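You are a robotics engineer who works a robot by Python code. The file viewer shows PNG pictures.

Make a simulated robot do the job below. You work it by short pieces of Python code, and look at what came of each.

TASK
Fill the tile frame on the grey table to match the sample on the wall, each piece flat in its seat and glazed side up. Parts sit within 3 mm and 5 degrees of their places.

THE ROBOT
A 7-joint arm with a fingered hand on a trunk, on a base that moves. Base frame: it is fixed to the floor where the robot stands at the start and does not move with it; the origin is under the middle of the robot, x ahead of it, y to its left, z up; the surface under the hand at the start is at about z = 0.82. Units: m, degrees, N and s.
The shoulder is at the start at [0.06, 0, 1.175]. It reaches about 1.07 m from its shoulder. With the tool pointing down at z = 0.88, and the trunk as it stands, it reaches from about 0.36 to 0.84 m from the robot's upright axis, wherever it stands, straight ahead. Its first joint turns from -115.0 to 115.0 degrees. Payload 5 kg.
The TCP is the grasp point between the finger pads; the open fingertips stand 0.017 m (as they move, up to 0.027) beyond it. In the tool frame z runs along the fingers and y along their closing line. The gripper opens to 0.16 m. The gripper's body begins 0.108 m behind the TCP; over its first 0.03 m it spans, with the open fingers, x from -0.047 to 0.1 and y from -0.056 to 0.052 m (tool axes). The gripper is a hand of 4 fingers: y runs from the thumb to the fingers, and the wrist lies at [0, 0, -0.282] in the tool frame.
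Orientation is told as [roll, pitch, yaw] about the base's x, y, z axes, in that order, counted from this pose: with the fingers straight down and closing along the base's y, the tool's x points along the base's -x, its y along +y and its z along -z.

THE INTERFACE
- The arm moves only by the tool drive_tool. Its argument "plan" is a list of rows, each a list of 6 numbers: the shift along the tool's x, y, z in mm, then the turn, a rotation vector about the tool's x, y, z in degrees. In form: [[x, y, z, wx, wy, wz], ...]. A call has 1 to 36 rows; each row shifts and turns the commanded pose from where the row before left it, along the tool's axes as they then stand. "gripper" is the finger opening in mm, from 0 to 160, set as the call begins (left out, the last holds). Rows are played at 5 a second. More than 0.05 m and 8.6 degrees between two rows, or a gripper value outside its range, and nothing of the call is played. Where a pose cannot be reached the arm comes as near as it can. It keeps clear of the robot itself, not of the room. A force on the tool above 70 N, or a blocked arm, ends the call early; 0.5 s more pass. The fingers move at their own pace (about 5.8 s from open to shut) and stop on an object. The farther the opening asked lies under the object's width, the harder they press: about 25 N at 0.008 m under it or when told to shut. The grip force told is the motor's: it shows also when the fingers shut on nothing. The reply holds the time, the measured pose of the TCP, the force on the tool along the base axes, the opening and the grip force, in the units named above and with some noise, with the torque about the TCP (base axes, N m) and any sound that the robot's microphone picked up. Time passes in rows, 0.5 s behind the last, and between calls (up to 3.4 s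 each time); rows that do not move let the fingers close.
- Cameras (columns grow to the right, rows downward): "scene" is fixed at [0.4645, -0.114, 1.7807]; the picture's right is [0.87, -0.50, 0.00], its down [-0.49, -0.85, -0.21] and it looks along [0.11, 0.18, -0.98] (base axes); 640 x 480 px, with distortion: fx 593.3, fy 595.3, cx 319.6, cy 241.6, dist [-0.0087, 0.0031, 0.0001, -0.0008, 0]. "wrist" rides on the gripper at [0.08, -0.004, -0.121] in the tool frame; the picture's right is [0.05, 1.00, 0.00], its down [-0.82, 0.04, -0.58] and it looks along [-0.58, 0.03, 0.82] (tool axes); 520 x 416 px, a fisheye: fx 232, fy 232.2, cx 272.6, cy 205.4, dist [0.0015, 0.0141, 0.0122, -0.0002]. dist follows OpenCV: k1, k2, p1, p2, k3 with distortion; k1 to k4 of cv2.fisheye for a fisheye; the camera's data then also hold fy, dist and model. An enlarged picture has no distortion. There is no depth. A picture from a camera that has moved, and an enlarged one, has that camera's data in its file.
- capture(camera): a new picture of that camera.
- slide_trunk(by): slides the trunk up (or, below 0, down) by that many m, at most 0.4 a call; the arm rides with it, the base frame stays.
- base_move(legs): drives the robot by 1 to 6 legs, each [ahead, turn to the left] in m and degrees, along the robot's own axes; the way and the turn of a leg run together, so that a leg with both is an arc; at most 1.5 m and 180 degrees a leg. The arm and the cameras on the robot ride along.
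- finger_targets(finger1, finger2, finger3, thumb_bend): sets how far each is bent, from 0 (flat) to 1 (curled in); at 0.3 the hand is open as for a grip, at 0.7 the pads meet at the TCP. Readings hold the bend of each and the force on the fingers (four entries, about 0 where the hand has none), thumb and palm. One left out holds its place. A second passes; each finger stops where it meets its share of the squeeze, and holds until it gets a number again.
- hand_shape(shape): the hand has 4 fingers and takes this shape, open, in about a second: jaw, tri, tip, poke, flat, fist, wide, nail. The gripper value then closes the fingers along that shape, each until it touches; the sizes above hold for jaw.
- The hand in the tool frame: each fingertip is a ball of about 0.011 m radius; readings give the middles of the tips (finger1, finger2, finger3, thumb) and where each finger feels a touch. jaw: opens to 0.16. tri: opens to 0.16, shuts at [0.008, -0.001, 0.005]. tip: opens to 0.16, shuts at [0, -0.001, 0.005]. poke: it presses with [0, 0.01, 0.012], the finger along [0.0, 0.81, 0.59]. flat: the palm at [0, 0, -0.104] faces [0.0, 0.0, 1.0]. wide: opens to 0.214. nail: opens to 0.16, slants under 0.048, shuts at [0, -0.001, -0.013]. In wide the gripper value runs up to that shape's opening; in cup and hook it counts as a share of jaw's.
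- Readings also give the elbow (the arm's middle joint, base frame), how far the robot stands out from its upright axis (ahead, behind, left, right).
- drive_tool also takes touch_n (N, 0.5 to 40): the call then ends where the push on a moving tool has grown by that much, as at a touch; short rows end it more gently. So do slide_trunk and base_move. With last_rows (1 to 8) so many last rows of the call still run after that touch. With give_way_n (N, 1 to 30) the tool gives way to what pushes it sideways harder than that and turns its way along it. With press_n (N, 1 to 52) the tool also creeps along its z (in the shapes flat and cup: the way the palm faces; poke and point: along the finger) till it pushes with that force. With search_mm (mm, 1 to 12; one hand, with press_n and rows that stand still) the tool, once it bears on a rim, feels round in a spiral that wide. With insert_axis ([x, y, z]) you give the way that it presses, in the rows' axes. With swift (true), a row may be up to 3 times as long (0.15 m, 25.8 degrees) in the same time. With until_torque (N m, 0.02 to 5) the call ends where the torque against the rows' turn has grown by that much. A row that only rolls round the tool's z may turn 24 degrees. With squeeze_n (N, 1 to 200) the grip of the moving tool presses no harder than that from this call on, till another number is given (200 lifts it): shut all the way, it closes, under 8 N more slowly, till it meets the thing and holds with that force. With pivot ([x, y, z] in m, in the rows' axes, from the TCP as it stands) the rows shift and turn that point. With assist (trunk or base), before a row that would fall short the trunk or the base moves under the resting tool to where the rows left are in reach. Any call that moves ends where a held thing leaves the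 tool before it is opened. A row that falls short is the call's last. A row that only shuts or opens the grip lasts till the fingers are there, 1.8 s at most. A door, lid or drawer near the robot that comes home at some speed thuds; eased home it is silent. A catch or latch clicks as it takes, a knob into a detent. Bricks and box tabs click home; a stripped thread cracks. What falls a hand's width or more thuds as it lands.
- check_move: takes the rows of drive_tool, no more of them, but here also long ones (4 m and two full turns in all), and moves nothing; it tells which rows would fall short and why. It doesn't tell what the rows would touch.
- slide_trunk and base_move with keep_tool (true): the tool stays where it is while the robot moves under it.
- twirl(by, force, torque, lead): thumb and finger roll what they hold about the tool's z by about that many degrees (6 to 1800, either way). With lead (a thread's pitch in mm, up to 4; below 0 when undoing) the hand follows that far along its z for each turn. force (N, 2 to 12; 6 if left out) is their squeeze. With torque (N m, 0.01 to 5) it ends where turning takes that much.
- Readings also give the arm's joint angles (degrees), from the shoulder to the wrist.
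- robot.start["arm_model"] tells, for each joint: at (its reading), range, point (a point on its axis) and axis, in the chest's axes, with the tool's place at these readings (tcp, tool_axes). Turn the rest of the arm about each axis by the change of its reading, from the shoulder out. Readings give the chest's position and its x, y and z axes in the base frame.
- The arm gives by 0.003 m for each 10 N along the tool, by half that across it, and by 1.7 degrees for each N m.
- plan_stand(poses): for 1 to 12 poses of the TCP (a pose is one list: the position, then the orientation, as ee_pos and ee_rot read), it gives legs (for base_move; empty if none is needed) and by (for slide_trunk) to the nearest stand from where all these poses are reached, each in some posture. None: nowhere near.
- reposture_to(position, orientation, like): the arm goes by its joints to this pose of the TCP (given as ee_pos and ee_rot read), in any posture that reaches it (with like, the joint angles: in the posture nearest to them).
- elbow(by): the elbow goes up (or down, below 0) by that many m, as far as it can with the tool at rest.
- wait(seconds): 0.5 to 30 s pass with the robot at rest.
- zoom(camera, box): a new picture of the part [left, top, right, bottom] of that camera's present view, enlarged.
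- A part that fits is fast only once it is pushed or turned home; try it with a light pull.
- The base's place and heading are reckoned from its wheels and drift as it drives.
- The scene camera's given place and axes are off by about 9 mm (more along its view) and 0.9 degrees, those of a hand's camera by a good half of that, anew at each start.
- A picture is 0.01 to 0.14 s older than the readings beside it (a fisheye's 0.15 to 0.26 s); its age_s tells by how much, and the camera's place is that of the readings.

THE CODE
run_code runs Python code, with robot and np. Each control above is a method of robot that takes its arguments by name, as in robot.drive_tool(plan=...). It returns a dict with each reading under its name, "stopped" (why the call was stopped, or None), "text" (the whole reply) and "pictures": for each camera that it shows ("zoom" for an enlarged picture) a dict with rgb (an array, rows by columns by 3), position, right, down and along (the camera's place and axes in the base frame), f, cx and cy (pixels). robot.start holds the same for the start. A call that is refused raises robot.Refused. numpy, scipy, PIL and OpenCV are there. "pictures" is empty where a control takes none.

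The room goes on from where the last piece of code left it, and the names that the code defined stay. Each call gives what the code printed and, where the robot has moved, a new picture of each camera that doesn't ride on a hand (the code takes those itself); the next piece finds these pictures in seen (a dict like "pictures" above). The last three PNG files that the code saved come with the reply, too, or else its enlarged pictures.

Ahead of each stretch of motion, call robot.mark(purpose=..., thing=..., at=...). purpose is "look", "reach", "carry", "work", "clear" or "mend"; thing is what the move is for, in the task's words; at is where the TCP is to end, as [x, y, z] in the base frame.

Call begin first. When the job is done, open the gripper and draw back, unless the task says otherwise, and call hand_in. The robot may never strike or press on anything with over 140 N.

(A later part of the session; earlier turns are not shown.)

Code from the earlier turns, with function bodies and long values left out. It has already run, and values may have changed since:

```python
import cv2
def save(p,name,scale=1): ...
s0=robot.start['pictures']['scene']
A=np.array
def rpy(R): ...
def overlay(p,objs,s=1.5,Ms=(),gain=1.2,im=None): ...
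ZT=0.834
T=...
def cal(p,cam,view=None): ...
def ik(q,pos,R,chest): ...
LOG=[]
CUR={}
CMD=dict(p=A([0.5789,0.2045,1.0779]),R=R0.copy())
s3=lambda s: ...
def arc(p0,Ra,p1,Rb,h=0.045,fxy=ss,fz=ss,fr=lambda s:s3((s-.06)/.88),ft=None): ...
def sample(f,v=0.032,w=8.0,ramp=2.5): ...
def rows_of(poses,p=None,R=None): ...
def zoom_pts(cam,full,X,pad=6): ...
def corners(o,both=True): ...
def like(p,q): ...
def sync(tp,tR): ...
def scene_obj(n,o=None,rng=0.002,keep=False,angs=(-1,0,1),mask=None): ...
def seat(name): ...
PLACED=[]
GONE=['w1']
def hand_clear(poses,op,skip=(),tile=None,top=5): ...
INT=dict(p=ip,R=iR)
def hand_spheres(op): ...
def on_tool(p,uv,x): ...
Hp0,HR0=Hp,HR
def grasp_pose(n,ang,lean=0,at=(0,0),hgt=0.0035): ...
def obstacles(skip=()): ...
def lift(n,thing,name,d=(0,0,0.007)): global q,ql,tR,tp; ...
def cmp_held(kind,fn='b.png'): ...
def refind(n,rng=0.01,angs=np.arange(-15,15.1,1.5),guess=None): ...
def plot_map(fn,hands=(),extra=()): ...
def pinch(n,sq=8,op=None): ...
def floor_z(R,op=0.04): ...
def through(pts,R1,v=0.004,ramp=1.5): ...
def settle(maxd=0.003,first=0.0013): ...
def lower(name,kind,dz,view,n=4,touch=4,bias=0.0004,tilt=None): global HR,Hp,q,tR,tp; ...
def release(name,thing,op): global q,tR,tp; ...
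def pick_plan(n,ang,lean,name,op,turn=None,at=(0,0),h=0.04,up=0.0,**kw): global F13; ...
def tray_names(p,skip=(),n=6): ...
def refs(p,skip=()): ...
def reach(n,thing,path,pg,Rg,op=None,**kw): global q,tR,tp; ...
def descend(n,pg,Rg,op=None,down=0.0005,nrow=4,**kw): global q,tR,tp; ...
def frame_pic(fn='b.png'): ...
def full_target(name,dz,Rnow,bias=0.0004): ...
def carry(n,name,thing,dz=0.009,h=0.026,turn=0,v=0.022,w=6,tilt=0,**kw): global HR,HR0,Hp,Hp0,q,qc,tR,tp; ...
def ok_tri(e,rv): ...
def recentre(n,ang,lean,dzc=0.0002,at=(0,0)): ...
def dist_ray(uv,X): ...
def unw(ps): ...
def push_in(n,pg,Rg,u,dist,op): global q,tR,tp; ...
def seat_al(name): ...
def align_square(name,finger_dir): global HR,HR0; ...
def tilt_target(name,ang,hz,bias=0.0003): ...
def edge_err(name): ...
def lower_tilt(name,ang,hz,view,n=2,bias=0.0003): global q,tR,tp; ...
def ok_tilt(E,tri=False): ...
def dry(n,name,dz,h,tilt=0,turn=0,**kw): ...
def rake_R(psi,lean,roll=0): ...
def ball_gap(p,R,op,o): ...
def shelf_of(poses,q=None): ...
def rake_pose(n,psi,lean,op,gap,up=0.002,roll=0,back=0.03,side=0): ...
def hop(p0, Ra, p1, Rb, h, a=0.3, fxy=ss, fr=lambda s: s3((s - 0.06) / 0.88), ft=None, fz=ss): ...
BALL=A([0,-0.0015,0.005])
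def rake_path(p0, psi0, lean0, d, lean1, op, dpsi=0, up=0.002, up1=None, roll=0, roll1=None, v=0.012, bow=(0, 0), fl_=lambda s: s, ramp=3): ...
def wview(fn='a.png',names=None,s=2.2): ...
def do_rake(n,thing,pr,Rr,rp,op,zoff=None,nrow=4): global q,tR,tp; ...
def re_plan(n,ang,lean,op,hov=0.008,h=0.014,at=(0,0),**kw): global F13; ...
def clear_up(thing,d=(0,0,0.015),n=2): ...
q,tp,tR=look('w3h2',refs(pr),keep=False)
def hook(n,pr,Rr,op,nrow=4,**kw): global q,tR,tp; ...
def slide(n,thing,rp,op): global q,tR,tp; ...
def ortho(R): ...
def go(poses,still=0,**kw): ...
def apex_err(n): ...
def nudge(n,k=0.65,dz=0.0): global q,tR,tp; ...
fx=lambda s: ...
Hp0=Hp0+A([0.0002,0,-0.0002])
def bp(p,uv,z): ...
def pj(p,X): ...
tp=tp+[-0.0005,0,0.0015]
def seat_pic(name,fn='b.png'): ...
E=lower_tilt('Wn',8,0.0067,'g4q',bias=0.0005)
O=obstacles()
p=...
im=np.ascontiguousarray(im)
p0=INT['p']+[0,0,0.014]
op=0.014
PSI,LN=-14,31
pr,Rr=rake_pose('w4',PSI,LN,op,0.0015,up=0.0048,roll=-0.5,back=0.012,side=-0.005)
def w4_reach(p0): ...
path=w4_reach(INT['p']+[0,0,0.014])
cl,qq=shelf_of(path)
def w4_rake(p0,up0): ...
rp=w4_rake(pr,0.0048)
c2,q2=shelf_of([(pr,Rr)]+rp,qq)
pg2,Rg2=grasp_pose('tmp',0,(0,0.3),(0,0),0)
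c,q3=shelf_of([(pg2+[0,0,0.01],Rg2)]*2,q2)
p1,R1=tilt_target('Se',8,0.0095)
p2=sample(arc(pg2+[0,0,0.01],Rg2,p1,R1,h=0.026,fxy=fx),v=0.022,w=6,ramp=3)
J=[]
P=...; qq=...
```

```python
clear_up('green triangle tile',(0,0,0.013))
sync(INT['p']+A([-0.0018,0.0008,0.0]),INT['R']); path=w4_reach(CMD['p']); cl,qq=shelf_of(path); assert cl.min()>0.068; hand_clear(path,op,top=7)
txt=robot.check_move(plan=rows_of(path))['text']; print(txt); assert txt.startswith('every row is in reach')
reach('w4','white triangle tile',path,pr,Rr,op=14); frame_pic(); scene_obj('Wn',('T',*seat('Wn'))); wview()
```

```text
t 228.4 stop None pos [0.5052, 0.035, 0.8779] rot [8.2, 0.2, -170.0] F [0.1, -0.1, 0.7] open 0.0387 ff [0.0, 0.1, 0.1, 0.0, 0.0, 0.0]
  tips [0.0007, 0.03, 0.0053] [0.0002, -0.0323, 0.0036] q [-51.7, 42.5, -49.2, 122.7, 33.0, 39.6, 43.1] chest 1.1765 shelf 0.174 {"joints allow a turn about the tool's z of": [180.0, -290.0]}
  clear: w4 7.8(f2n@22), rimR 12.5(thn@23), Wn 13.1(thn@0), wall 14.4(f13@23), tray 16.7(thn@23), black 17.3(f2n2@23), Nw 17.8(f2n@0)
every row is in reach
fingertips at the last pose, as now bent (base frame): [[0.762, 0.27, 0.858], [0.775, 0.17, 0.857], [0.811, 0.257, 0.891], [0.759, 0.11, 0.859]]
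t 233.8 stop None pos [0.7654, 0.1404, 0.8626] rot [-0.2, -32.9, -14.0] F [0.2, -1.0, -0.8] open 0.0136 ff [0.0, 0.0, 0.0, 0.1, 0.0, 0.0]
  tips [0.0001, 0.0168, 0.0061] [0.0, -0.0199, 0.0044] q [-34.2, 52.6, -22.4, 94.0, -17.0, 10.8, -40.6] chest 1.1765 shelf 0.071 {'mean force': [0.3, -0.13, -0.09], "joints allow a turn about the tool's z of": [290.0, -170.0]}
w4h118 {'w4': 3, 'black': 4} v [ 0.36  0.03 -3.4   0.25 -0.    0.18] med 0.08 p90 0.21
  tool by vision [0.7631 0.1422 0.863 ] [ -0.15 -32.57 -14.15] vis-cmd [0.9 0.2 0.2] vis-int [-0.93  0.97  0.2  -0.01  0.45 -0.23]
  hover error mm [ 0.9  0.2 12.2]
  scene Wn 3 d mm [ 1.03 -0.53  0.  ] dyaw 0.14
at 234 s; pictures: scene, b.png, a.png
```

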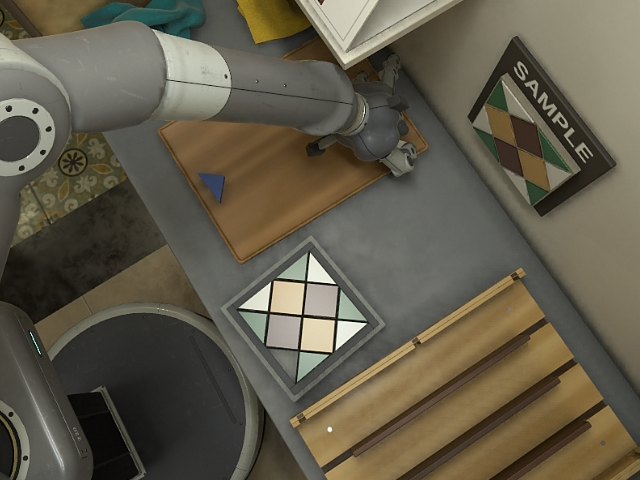

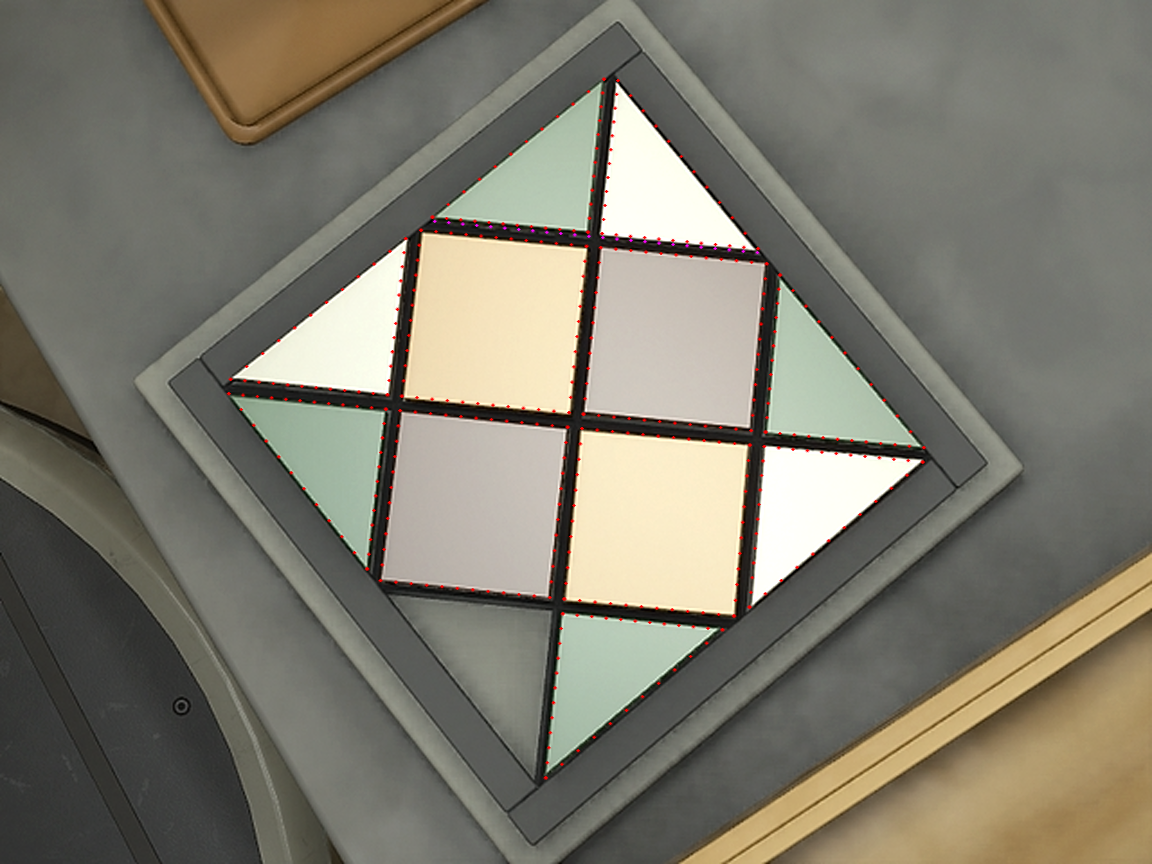

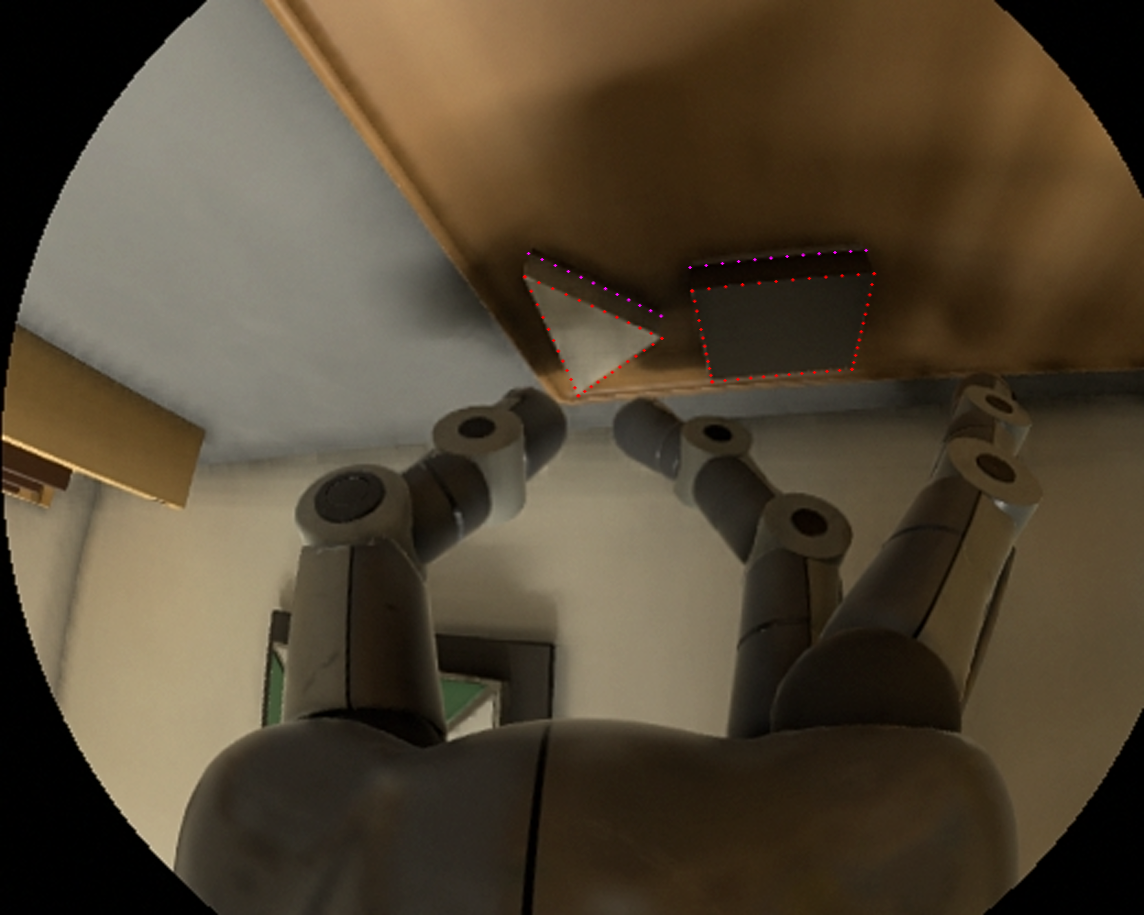

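```python
ok=hook('w4',pr+[0.0004,0,0],Rr,0.014,nrow=3); print(ok,CUR.get('touch'))
up=tp[2]-floor_z(Rr,0.014); print('up',up)
if ok and up<0.0062:
    dy=(pr-tp)[1]; rp=w4_rake(tp,up); rp=[(P+[0,0.8*dy*min(1,(i+1)/3),0],R) for i,(P,R) in enumerate(rp)]
    gs=slide('w4','white triangle tile',rp,0.014); wview('b.png'); refind('w4',guess=gs)
else: wview('b.png')
```

```text
t 234.9 stop None pos [0.7637, 0.1411, 0.8514] rot [-0.7, -30.8, -13.8] F [-0.8, -0.8, -0.5] open 0.0136 ff [0.0, 0.1, 0.0, 0.0, 0.0, 0.0]
  tips [0.0001, 0.0168, 0.0061] [0.0, -0.0199, 0.0044] q [-31.9, 53.5, -19.8, 92.2, -17.6, 13.2, -42.5] chest 1.1766 shelf 0.070 {'mean force': [0.39, -0.02, -0.12], "joints allow a turn about the tool's z of": [290.0, -170.0]}
w4k {'w4': 3, 'black': 4} v [ 0.9  -0.2  -2.88  0.23 -0.09  0.05] med 0.07 p90 0.18
  tool by vision [0.7623 0.1428 0.851 ] [ -0.61 -30.67 -13.91] vis-cmd [-0.4  0.8  0.2] vis-int [-1.3   1.73  0.43  0.05  0.32 -0.22]
  err [-0.4  0.8  0.2] gaps [2.1 1.1] int drift [ 0.7  0.  -0.7]
  clear: rimR 0.9(thn@0), w4 1.1(th@0), tray 5.0(thn@0), black 11.8(f2@0), wall 12.8(f13@0)
True [None, [0.0007, 0.0145, 0.0055], None, [-0.0004, -0.018, 0.0068]]
up 0.005023393837255252
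[0.072 0.072 0.071 0.071 0.071 0.071 0.07  0.07  0.07  0.071 0.071 0.073 0.074 0.076 0.077 0.078]
  clear: rimR 1.3(thn@0), tray 2.2(thn@4), black 4.3(f2@5), wall 15.1(f13@0), rimF 19.9(f2n@0), frame 58.6(thdip@15), Nw 72.7(thpip@15)
t 239.2 stop None pos [0.5976, 0.1596, 0.848] rot [0.6, -2.8, -18.2] F [0.9, 0.3, 1.9] open 0.0148 ff [0.0, 2.4, 0.0, 0.0, 2.1, 0.0]
  tips [0.0004, 0.0157, 0.0064] [-0.0005, -0.0175, 0.0034] q [-17.1, 43.1, -0.1, 102.4, -11.7, 37.0, -62.4] chest 1.1761 shelf 0.075 {'mean force': [0.6, -0.38, 2.97], 'touch': [None, [0.0033, 0.0085, 0.0101], None, [0.0025, -0.0098, 0.0094]], "joints allow a turn about the tool's z of": [300.0, -140.0]}
w4r120 {'black': 2, 'F': 3} v [ 0.15 -1.28  0.1  -0.15  0.06  0.05] med 0.02 p90 0.05
  tool by vision [0.5982 0.1601 0.8479] [  0.66  -2.88 -18.16] vis-cmd [1.6 0.  0.3] vis-int [ 0.3   1.77  0.73  0.29  0.03 -0.12]
  held: edges 3 shift [ 0.17 -0.29  0.03 -0.02  0.02  0.15] res [0.05 0.   0.02 0.06 0.03 0.02] in tool [17.03  2.24  9.22]
w4 now [0.5832 0.1674 0.8378] 91.8
at 239 s; pictures: scene, b.png, a.png
```

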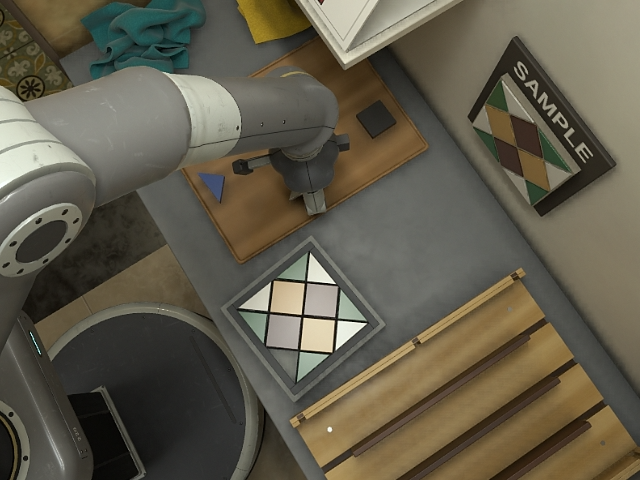

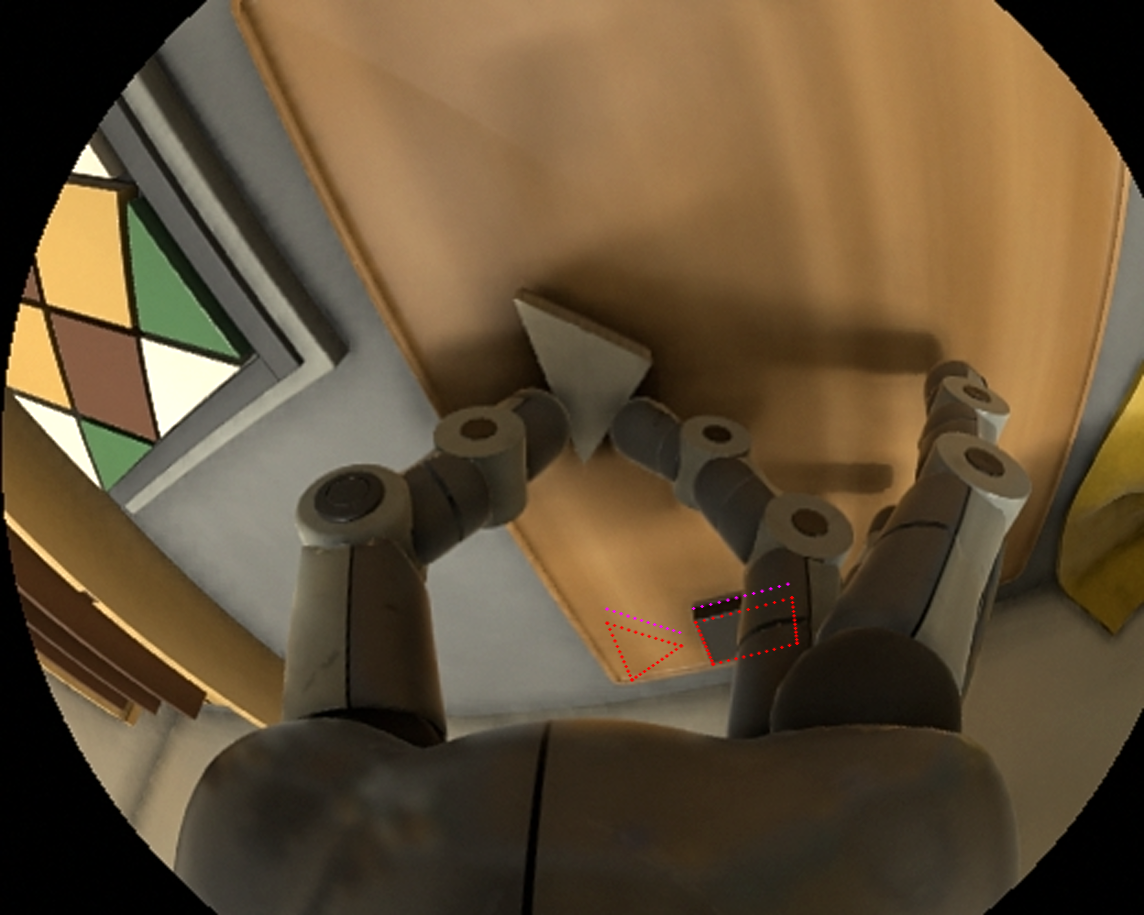

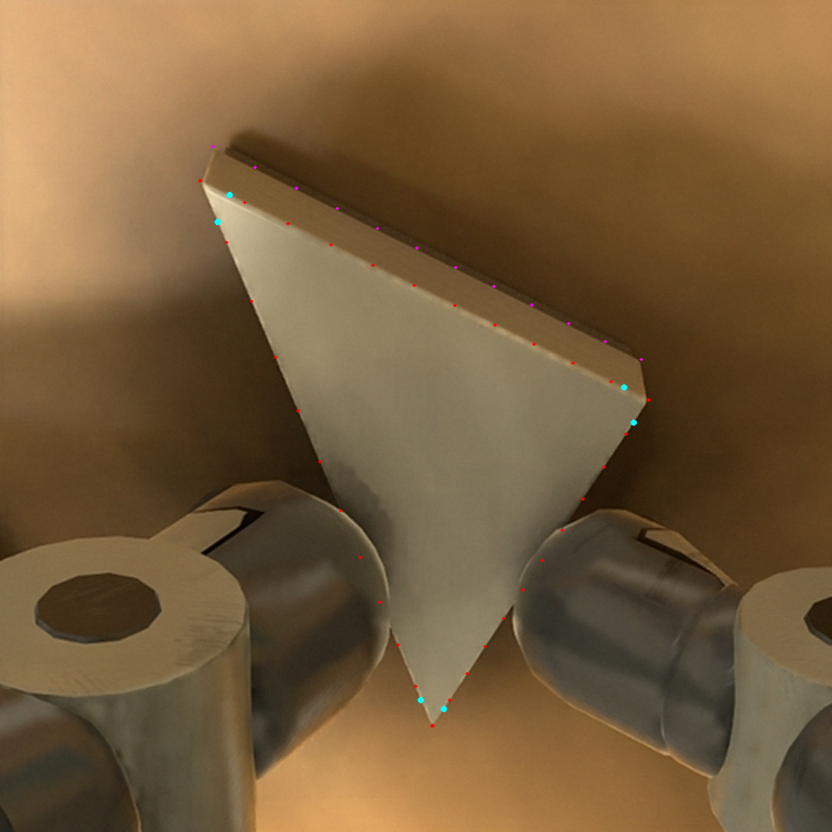

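```python
F13=(0.118,-0.008); pg,Rg=grasp_pose('w4',0,(0,0.2),(0,0),0); pg[2]=floor_z(Rg,0.042); sync(tp,INT['R'])
f=arc(CMD['p'],CMD['R'],pg+[0,0,0.007],Rg,h=0.003,fxy=s3,fz=s3,fr=s3); path=[f(s) for s in (0.05,0.22,0.42,0.62,0.82,1)]
for i,P in enumerate(path): hand_clear([P],min(0.042,0.014+0.024*(0.2*i+0.2)),top=3)
c,_=shelf_of(path); print(c); assert c.min()>0.066
reach('w4','white triangle tile',path,pg,Rg,op=42); refind('w4',rng=0.003,angs=np.arange(-4,4.1,1)); scene_obj('black')
```

```text
clear: w4 1.0(f2@0), tray 3.1(thn@0), rimR 17.2(thn2@0)
  clear: w4 3.0(f2@0), tray 5.1(thn@0), rimR 16.9(thn2@0)
  clear: w4 3.8(f2@0), tray 7.2(thn@0), rimR 17.8(thn2@0)
  clear: w4 3.8(f2@0), tray 8.5(thn@0), rimR 18.7(thn2@0)
  clear: w4 4.9(f2@0), tray 8.4(thn@0), rimR 18.5(thn2@0)
  clear: w4 6.3(f2@0), tray 7.0(thn@0), rimR 16.7(thn2@0)
[0.076 0.075 0.074 0.074 0.074 0.074]
t 241.1 stop None pos [0.5849, 0.1662, 0.8505] rot [0.3, 0.0, 1.8] F [0.1, 0.4, -0.1] open 0.0409 ff [0.1, 0.0, 0.0, 0.0, 0.0, 0.0]
  tips [0.0003, 0.031, 0.0066] [-0.0006, -0.0341, 0.0045] q [-12.6, 43.1, 6.2, 102.3, -17.3, 40.5, -79.5] chest 1.1761 shelf 0.075 {'mean force': [-0.11, 0.25, -0.13], "joints allow a turn about the tool's z of": [330.0, -120.0]}
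w4h121 {'w4': 2, 'blue': 3, 'black': 4, 'F': 3} v [ 1.45 -0.7  -0.24 -0.06  0.14  0.04] med 0.08 p90 0.28
  tool by vision [0.5838 0.1676 0.8504] [0.5  0.07 1.78] vis-cmd [ 0.6 -0.4 -1.5] vis-int [ 0.88  1.39 -0.76  0.3   0.08 -0.04]
  hover error mm [ 0.6 -0.4  5.5]
  held: edges 3 shift [ 0.23  0.11  0.07 -0.05  0.    0.55] res [0.09 0.08 0.14 0.11 0.07 0.11] in tool [ 1.86 -0.02 12.58]
w4 now [0.5819 0.1677 0.8378] 92.4
  scene black 4 d mm [0.22 0.09 0.  ] dyaw 0.01
at 241 s; pictures: scene, a.png
```

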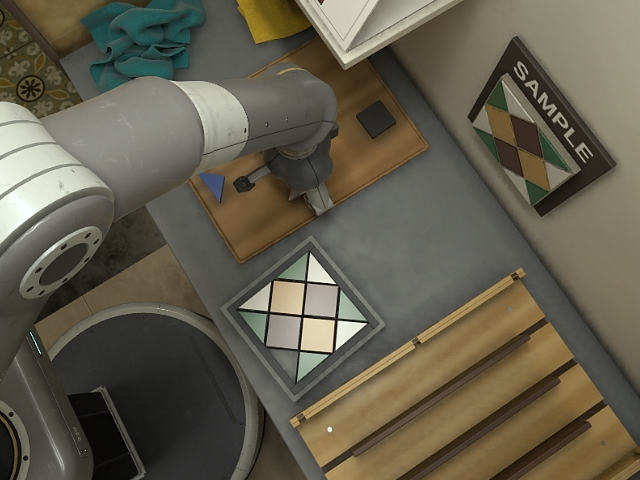

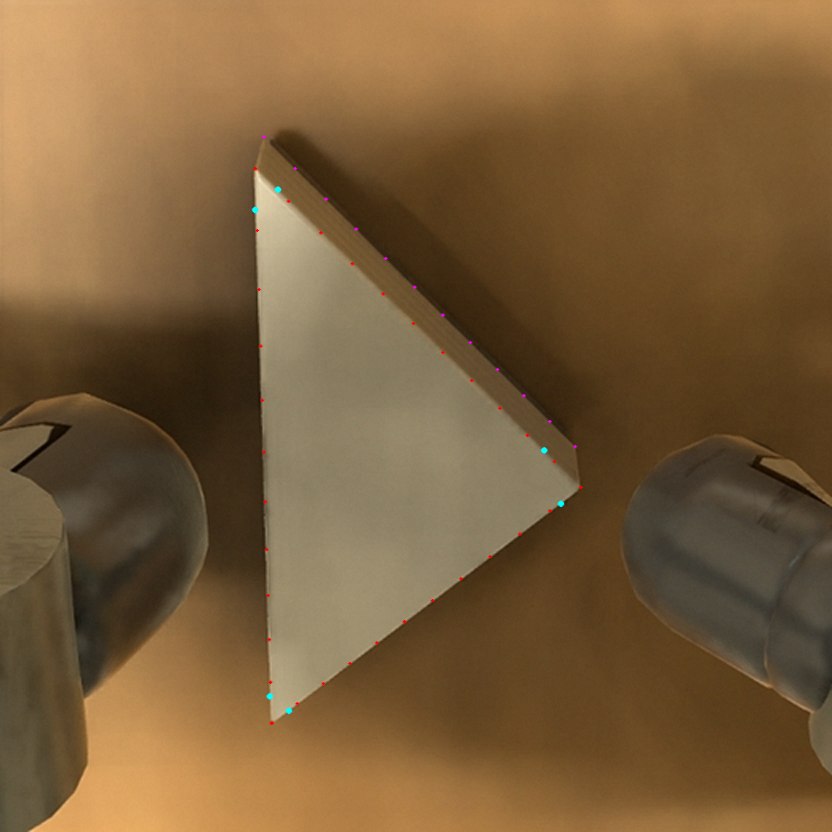

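```python
pg,Rg=grasp_pose('w4',0,(0,0.1),(0,0),0); pg[2]=floor_z(Rg,0.042)
ok=descend('w4',pg,Rg,nrow=3,down=0.0006); print(ok, apex_err('w4'))
if 1.05<abs(apex_err('w4'))<2.5: ok=nudge('w4',dz=0 if ok else -0.0006)
if abs(apex_err('w4'))<1.05:
    if not ok: ok=settle(first=0.0008); print(ok)
    if ok: ff=pinch('w4',5); print(ff, CUR.get('touch'), CUR['fingertips'])
```

```text
t 242.2 stop None pos [0.5818, 0.168, 0.8457] rot [0.3, -0.1, 2.2] F [0.2, 0.2, 3.0] open 0.0411 ff [0.1, 0.6, 0.0, 0.0, 1.6, 0.0]
  tips [0.0003, 0.031, 0.0066] [-0.0006, -0.0341, 0.0045] q [-12.8, 43.5, 6.2, 102.6, -17.4, 39.6, -79.2] chest 1.1761 shelf 0.079 {'mean force': [0.47, -0.02, 3.05], 'touch': [None, [0.002, 0.0301, 0.0186], None, [0.0018, -0.0383, 0.0187]], "joints allow a turn about the tool's z of": [330.0, -120.0]}
w4g {'w4': 3, 'blue': 3, 'black': 4, 'F': 3} v [ 1.15 -1.46 -1.55 -0.05  0.11  0.16] med 0.07 p90 0.16
  tool by vision [0.5814 0.1683 0.845 ] [ 0.45 -0.03  2.27] vis-cmd [-0.9  0.2  0.7] vis-int [-0.01  1.56  0.84  0.35 -0.01 -0.1 ]
  tile in tool [-0.41 -0.68  7.19] apex [-0.38 15.65  7.32] err [ 0.41  0.04 -0.12]
True -0.3820173490308188
t 243.7 stop None pos [0.5813, 0.1679, 0.8458] rot [0.1, 0.0, 2.3] F [-0.4, -0.7, 3.2] open 0.0274 ff [0.1, 7.4, 0.0, 0.0, 7.5, 0.1]
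  tips [-0.0001, 0.024, 0.0068] [0.0006, -0.0282, 0.0039] q [-12.9, 43.5, 6.1, 102.6, -17.5, 39.6, -79.1] chest 1.1761 shelf 0.079 {'mean force': [0.66, -0.26, 3.42], 'touch': [None, [-0.0006, 0.0168, 0.009], None, [-0.0002, -0.0218, 0.009]], "joints allow a turn about the tool's z of": [330.0, -120.0]}
[0.15, 0.63, 0.16, 0.62] 4.8
w4c {'blue': 3, 'black': 4, 'F': 3} v [ 1.02 -0.23 -0.7  -0.03  0.02  0.11] med 0.04 p90 0.15
  tool by vision [0.5808 0.1681 0.8451] [0.24 0.04 2.27] vis-cmd [-1.5  0.   0.8] vis-int [-0.62  1.41  0.95  0.14  0.04 -0.1 ]
  held: edges 3 shift [-1.02 -0.12  0.08 -0.05 -0.   -0.51] res [0.09 0.08 0.15 0.1  0.05 0.15] in tool [-1.16 -1.54  7.22]
[0.1, 7.4, 0.0, 0.0, 7.5, 0.1] [None, [-0.0006, 0.0168, 0.009], None, [-0.0002, -0.0218, 0.009]] [[0.0299, 0.1094, -0.0028], [-0.0001, 0.024, 0.0068], [-0.0301, 0.1091, -0.0017], [0.0006, -0.0282, 0.0039]]
at 244 s; pictures: scene, a.png
```

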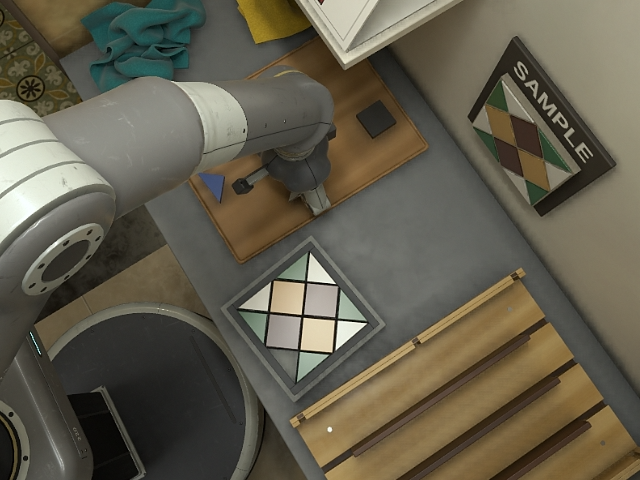

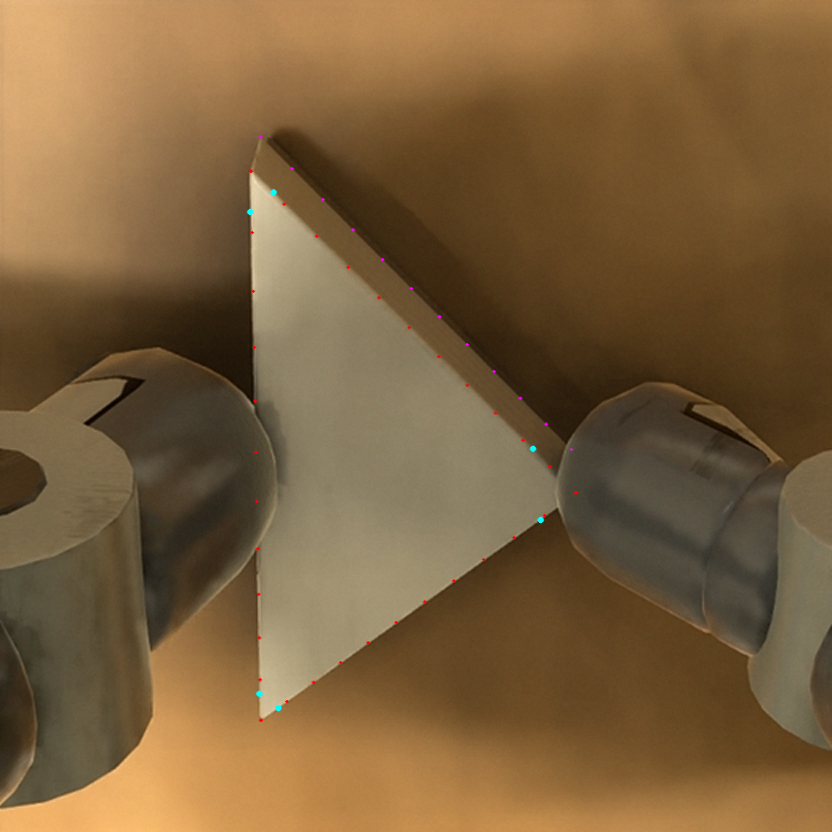

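```python
lift('w4','white triangle tile','Se',d=(-0.001,0,0.009)); print(Hp0*1000, CUR.get('touch'),CUR['fingertips'])
F13=(0.098,0.004); Hp,HR=Hp0,HR0; OFFS=A([0.0010,0.0022,0.0004])
c=dry('w4','Se',0.009,0.028,8,fxy=fx); p1,R1=tilt_target('Se',8,0.0065); hand_clear([(p1,R1)],0.029,top=8); hand_clear([(p1,R1)],0.039,top=8)
```

```text
t 245.0 stop None pos [0.58, 0.1667, 0.8535] rot [0.2, 0.1, 2.3] F [1.0, -0.9, 0.7] open 0.0272 ff [0.0, 5.7, 0.1, 0.0, 5.6, 0.0]
  tips [-0.0001, 0.024, 0.0068] [0.0006, -0.0282, 0.0039] q [-12.7, 42.5, 6.3, 103.0, -17.6, 40.4, -79.5] chest 1.1761 shelf 0.076 {'mean force': [0.42, -0.1, -0.31], 'touch': [None, [-0.0006, 0.0147, 0.0069], None, [0.0005, -0.0182, 0.0072]], "joints allow a turn about the tool's z of": [330.0, -120.0]}
[0.22, 0.63, 0.22, 0.62]
w4l {'blue': 3, 'black': 4} v [ 0.34  0.05 -1.16  0.04  0.01  0.09] med 0.03 p90 0.07
  tool by vision [0.58   0.1672 0.8535] [0.25 0.08 2.27] vis-cmd [ 0.1 -1.  -0.6] vis-int [-0.49  0.43  0.33  0.14  0.08 -0.1 ]
  held: edges 3 shift [-0.07  0.7   0.96  0.11 -0.12 -0.02] res [ 0.03 -0.    0.02  0.02 -0.01  0.03] in tool [-0.45 -1.6   6.26]
[-1.16   -1.5421  7.2216] [None, [-0.0006, 0.0147, 0.0069], None, [0.0005, -0.0182, 0.0072]] [[0.0297, 0.1005, 0.0015], [-0.0001, 0.024, 0.0068], [-0.0301, 0.1001, 0.0018], [0.0006, -0.0282, 0.0039]]
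target [ 0.4274 -0.0721  0.8669] [  8.2   0.  -79.8]
20 shelf [0.073 0.074 0.083 0.097 0.113 0.13  0.148 0.166 0.184 0.203] [ 14.  24.  -0. 140.  20.  10. -49.]
  clear: S 14.0(tile@14), Es 15.0(tile@14), Sw 15.1(tile@14), Wn 15.9(thn@4), W 18.6(thn@7)
  clear: frame 2.8(thn@2), S 3.4(f2n@2), E 3.4(f2n@2), Es 4.0(tile@2), Sw 10.1(tile@2)
  clear: frame 0.3(thn@0), S 1.3(f2n@0), E 1.4(f2n@0), Es 3.1(f2n@0), En 13.1(f13@0), N 13.1(f13@0), Ne 20.3(f13@0), Nw 28.2(f13@0)
  clear: E 1.4(f2n@0), frame 2.2(th@0), S 4.8(f2n@0), Es 6.4(f2@0), En 13.1(f13@0), N 13.1(f13@0), Ne 20.3(f13@0), Nw 28.2(f13@0)
at 245 s; pictures: scene, b.png
```

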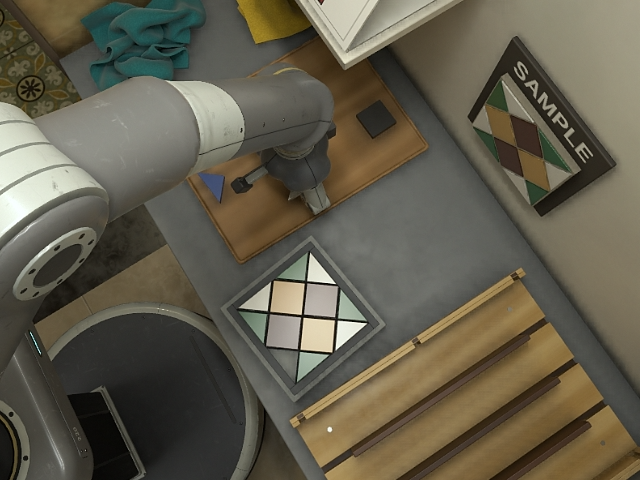

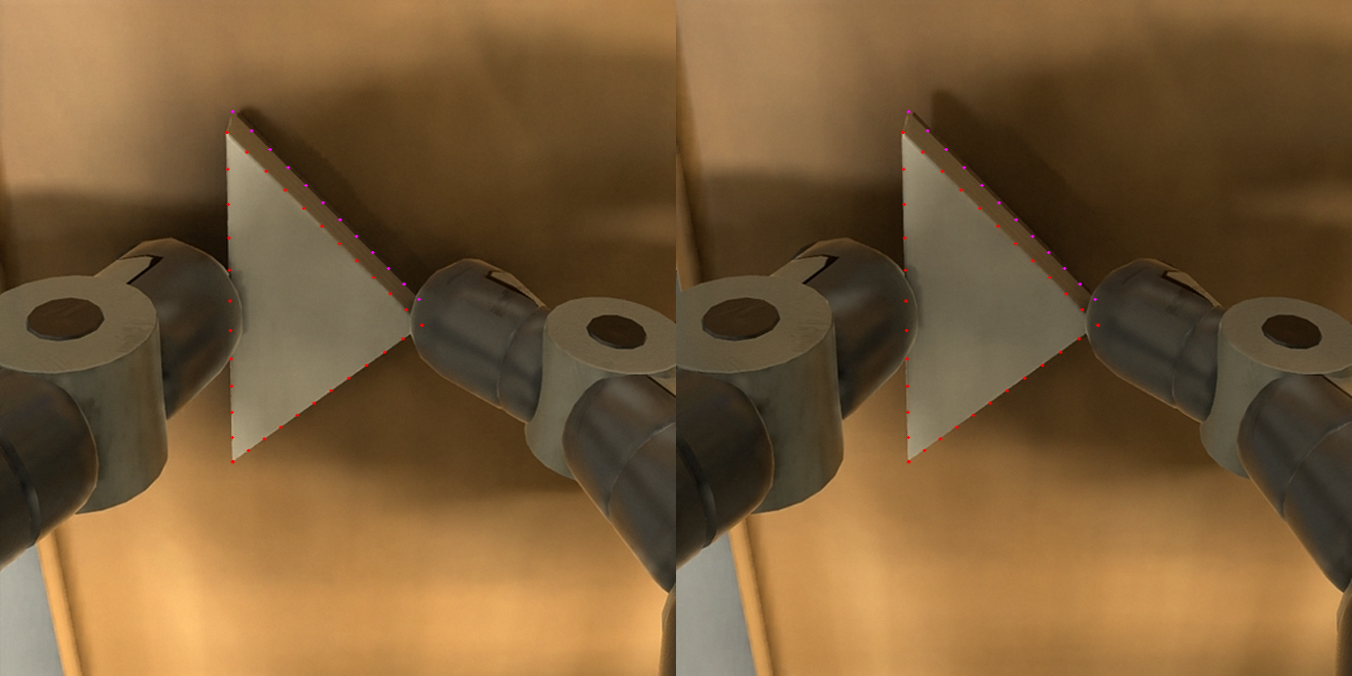

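```python
Hp0=Hp0+A([0.0003,0,-0.0003]); carry('w4','Se','white triangle tile',dz=0.0095,h=0.028,tilt=8,fxy=fx)
```

```text
20 rows; shelf min 0.073 end 0.354 q [ 14.  24.  -0. 140.  20.  10. -49.]
  clear: frame 3.0(thn@17), S 3.7(f2n@17), E 3.7(f2n@17), Es 4.0(tile@17), Sw 10.1(tile@17)
t 249.6 stop None pos [0.4272, -0.0739, 0.8656] rot [8.2, 0.1, -79.8] F [0.2, 0.0, -0.9] open 0.0272 ff [0.0, 5.6, 0.1, 0.0, 5.6, 0.0]
  tips [0.0001, 0.0229, 0.0071] [0.0006, -0.0282, 0.0039] q [14.8, 24.2, 0.9, 140.3, 18.4, 10.0, -47.2] chest 1.1761 shelf 0.354 {'mean force': [-0.25, 0.03, -0.68], 'touch': [None, [-0.0012, 0.0157, 0.0067], None, [0.0004, -0.0175, 0.0069]], "joints allow a turn about the tool's z of": [280.0, -200.0]}
[0.22, 0.63, 0.22, 0.62] [[0.0297, 0.1005, 0.0015], [0.0001, 0.0229, 0.0071], [-0.0301, 0.1001, 0.0018], [0.0006, -0.0282, 0.0039]]
w4p125 {'F': 6} v [ 1.42 -1.13 -1.81 -0.16 -0.08  0.06] med 0.02 p90 0.06
  tool by vision [ 0.4292 -0.072   0.8657] [  8.2    0.01 -79.88] vis-cmd [ 1.6  0.4 -1.4] vis-int [ 2.64  2.6  -0.99 -0.02  0.03 -0.1 ]
  held: edges 3 shift [-0.13  0.12  0.26 -0.09 -0.15 -0.01] res [ 0.05  0.01  0.05  0.02 -0.01  0.07] in tool [-0.74 -1.67  6.66]
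  vs seat Se [ 0.15  0.12 10.27] deg [-0.02 -7.96 -0.1 ]
  bottom corners vs seat [[1.7, 0.1, 12.6], [2.0, 0.1, 8.1], [1.9, 0.1, 8.1]]
at 250 s; pictures: scene, a.png, b.png
```

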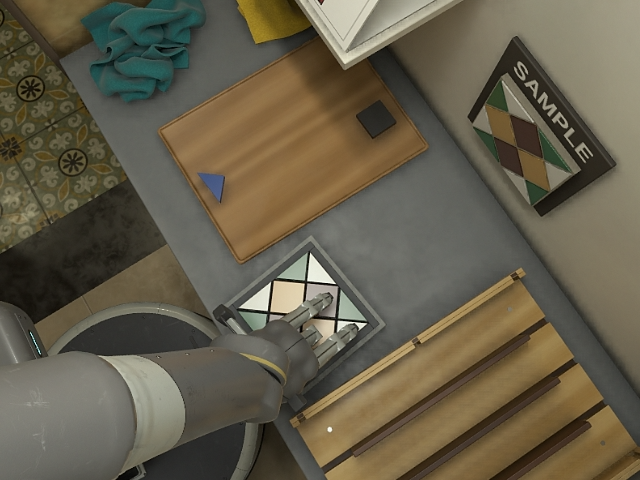

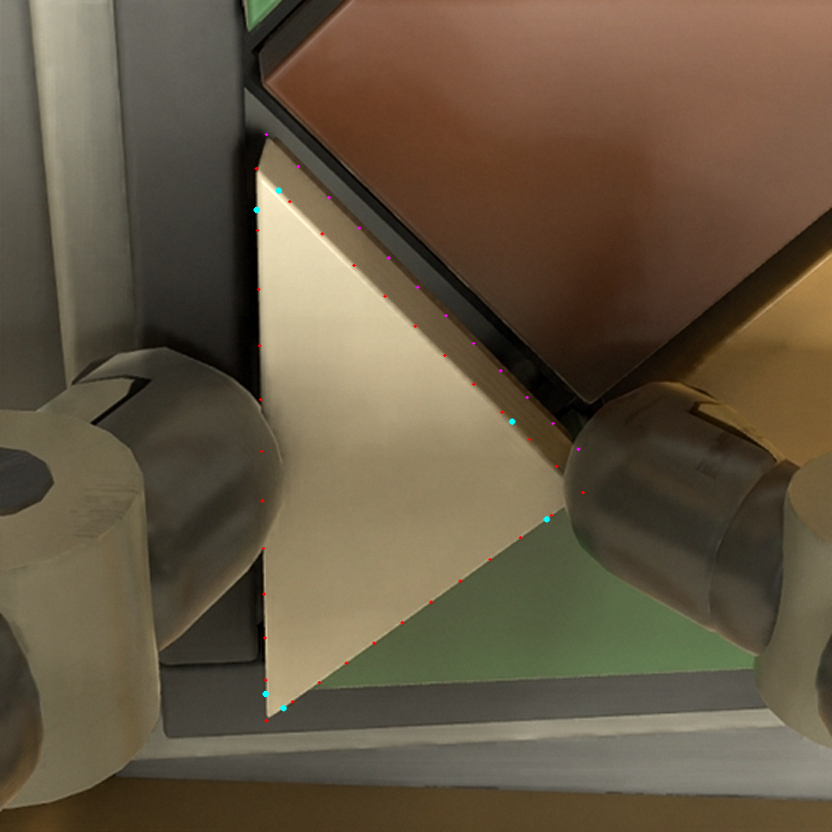

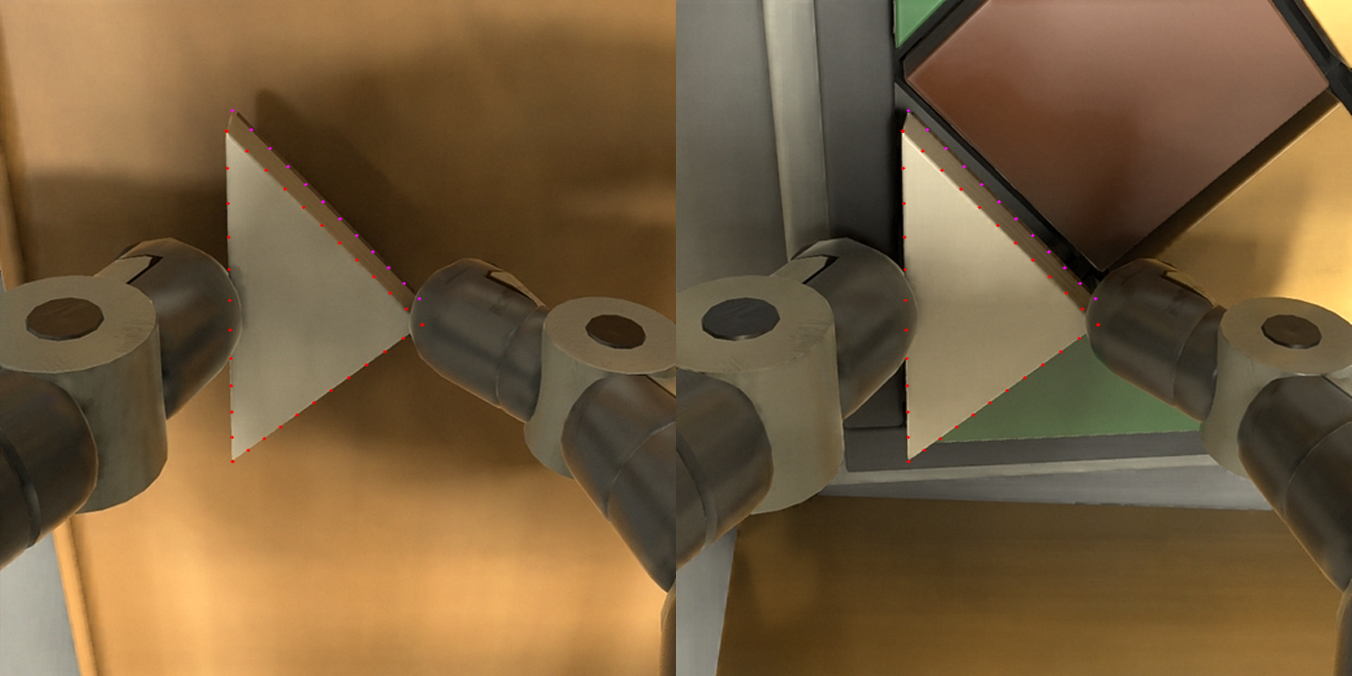

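```python
E=lower_tilt('Se',8,0.0066,'w4q',bias=0.0004)
if ok_tilt(E,True): release('Se','white triangle tile',39); seat_pic('Se')
```

```text
correction [-1.05 -0.26 -1.51] 0
  clear: frame 0.1(thn@1), E 1.1(f2n@1), S 1.8(f2n@1), Es 3.4(f2n@1), En 12.9(f13@1)
t 250.8 stop None pos [0.4268, -0.0734, 0.8642] rot [8.2, 0.1, -79.8] F [0.0, 0.7, -0.9] open 0.0272 ff [0.1, 5.8, 0.1, 0.0, 5.6, 0.0]
  tips [0.0001, 0.0229, 0.0071] [0.0006, -0.0282, 0.0039] q [15.2, 24.3, 1.2, 140.5, 18.6, 9.6, -47.4] chest 1.1761 shelf 0.356 {'mean force': [0.1, -0.2, -0.28], 'touch': [None, [-0.0005, 0.0151, 0.0074], None, [0.0, -0.0181, 0.0073]], "joints allow a turn about the tool's z of": [280.0, -200.0]}
w4q {'F': 6} v [ 1.86 -1.02 -1.12 -0.08 -0.04  0.02] med 0.02 p90 0.19
  tool by vision [ 0.428  -0.0725  0.8649] [  8.13   0.1  -79.84] vis-cmd [-0.1 -0.2  0.6] vis-int [ 2.58  2.39 -0.37  0.05  0.12 -0.06]
  bottom corners vs seat [[0.5, -0.2, 11.7], [0.8, -0.1, 7.3], [0.7, -0.1, 7.2]]
t 252.3 stop None pos [0.4268, -0.0734, 0.8643] rot [8.2, 0.1, -79.8] F [0.4, 0.0, 0.4] open 0.0375 ff [0.1, 0.0, 0.0, 0.0, 0.0, 0.0]
  tips [-0.0004, 0.0302, 0.0072] [0.0001, -0.032, 0.004] q [15.2, 24.3, 1.2, 140.5, 18.6, 9.6, -47.4] chest 1.1761 shelf 0.356 {'mean force': [-0.23, -0.02, -0.27], "joints allow a turn about the tool's z of": [280.0, -200.0]}
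Sev {'F': 7} v [ 1.86 -1.13 -1.06 -0.13 -0.01  0.02] med 0.03 p90 0.08
  tool by vision [ 0.4281 -0.0724  0.8649] [  8.17   0.05 -79.83] vis-cmd [-0.  -0.2  0.7] vis-int [ 2.6   2.45 -0.29  0.01  0.07 -0.05]
  held: edges 3 shift [-0.03  0.75  1.98 -0.45 -0.18 -0.37] res [0.01 0.   0.01 0.01 0.   0.01] in tool [-0.01 -1.65 14.47]
  vs seat Se [-0.03  0.75  1.98] deg [-0.45 -0.18 -0.37]
at 252 s; pictures: scene, a.png, b.png
```

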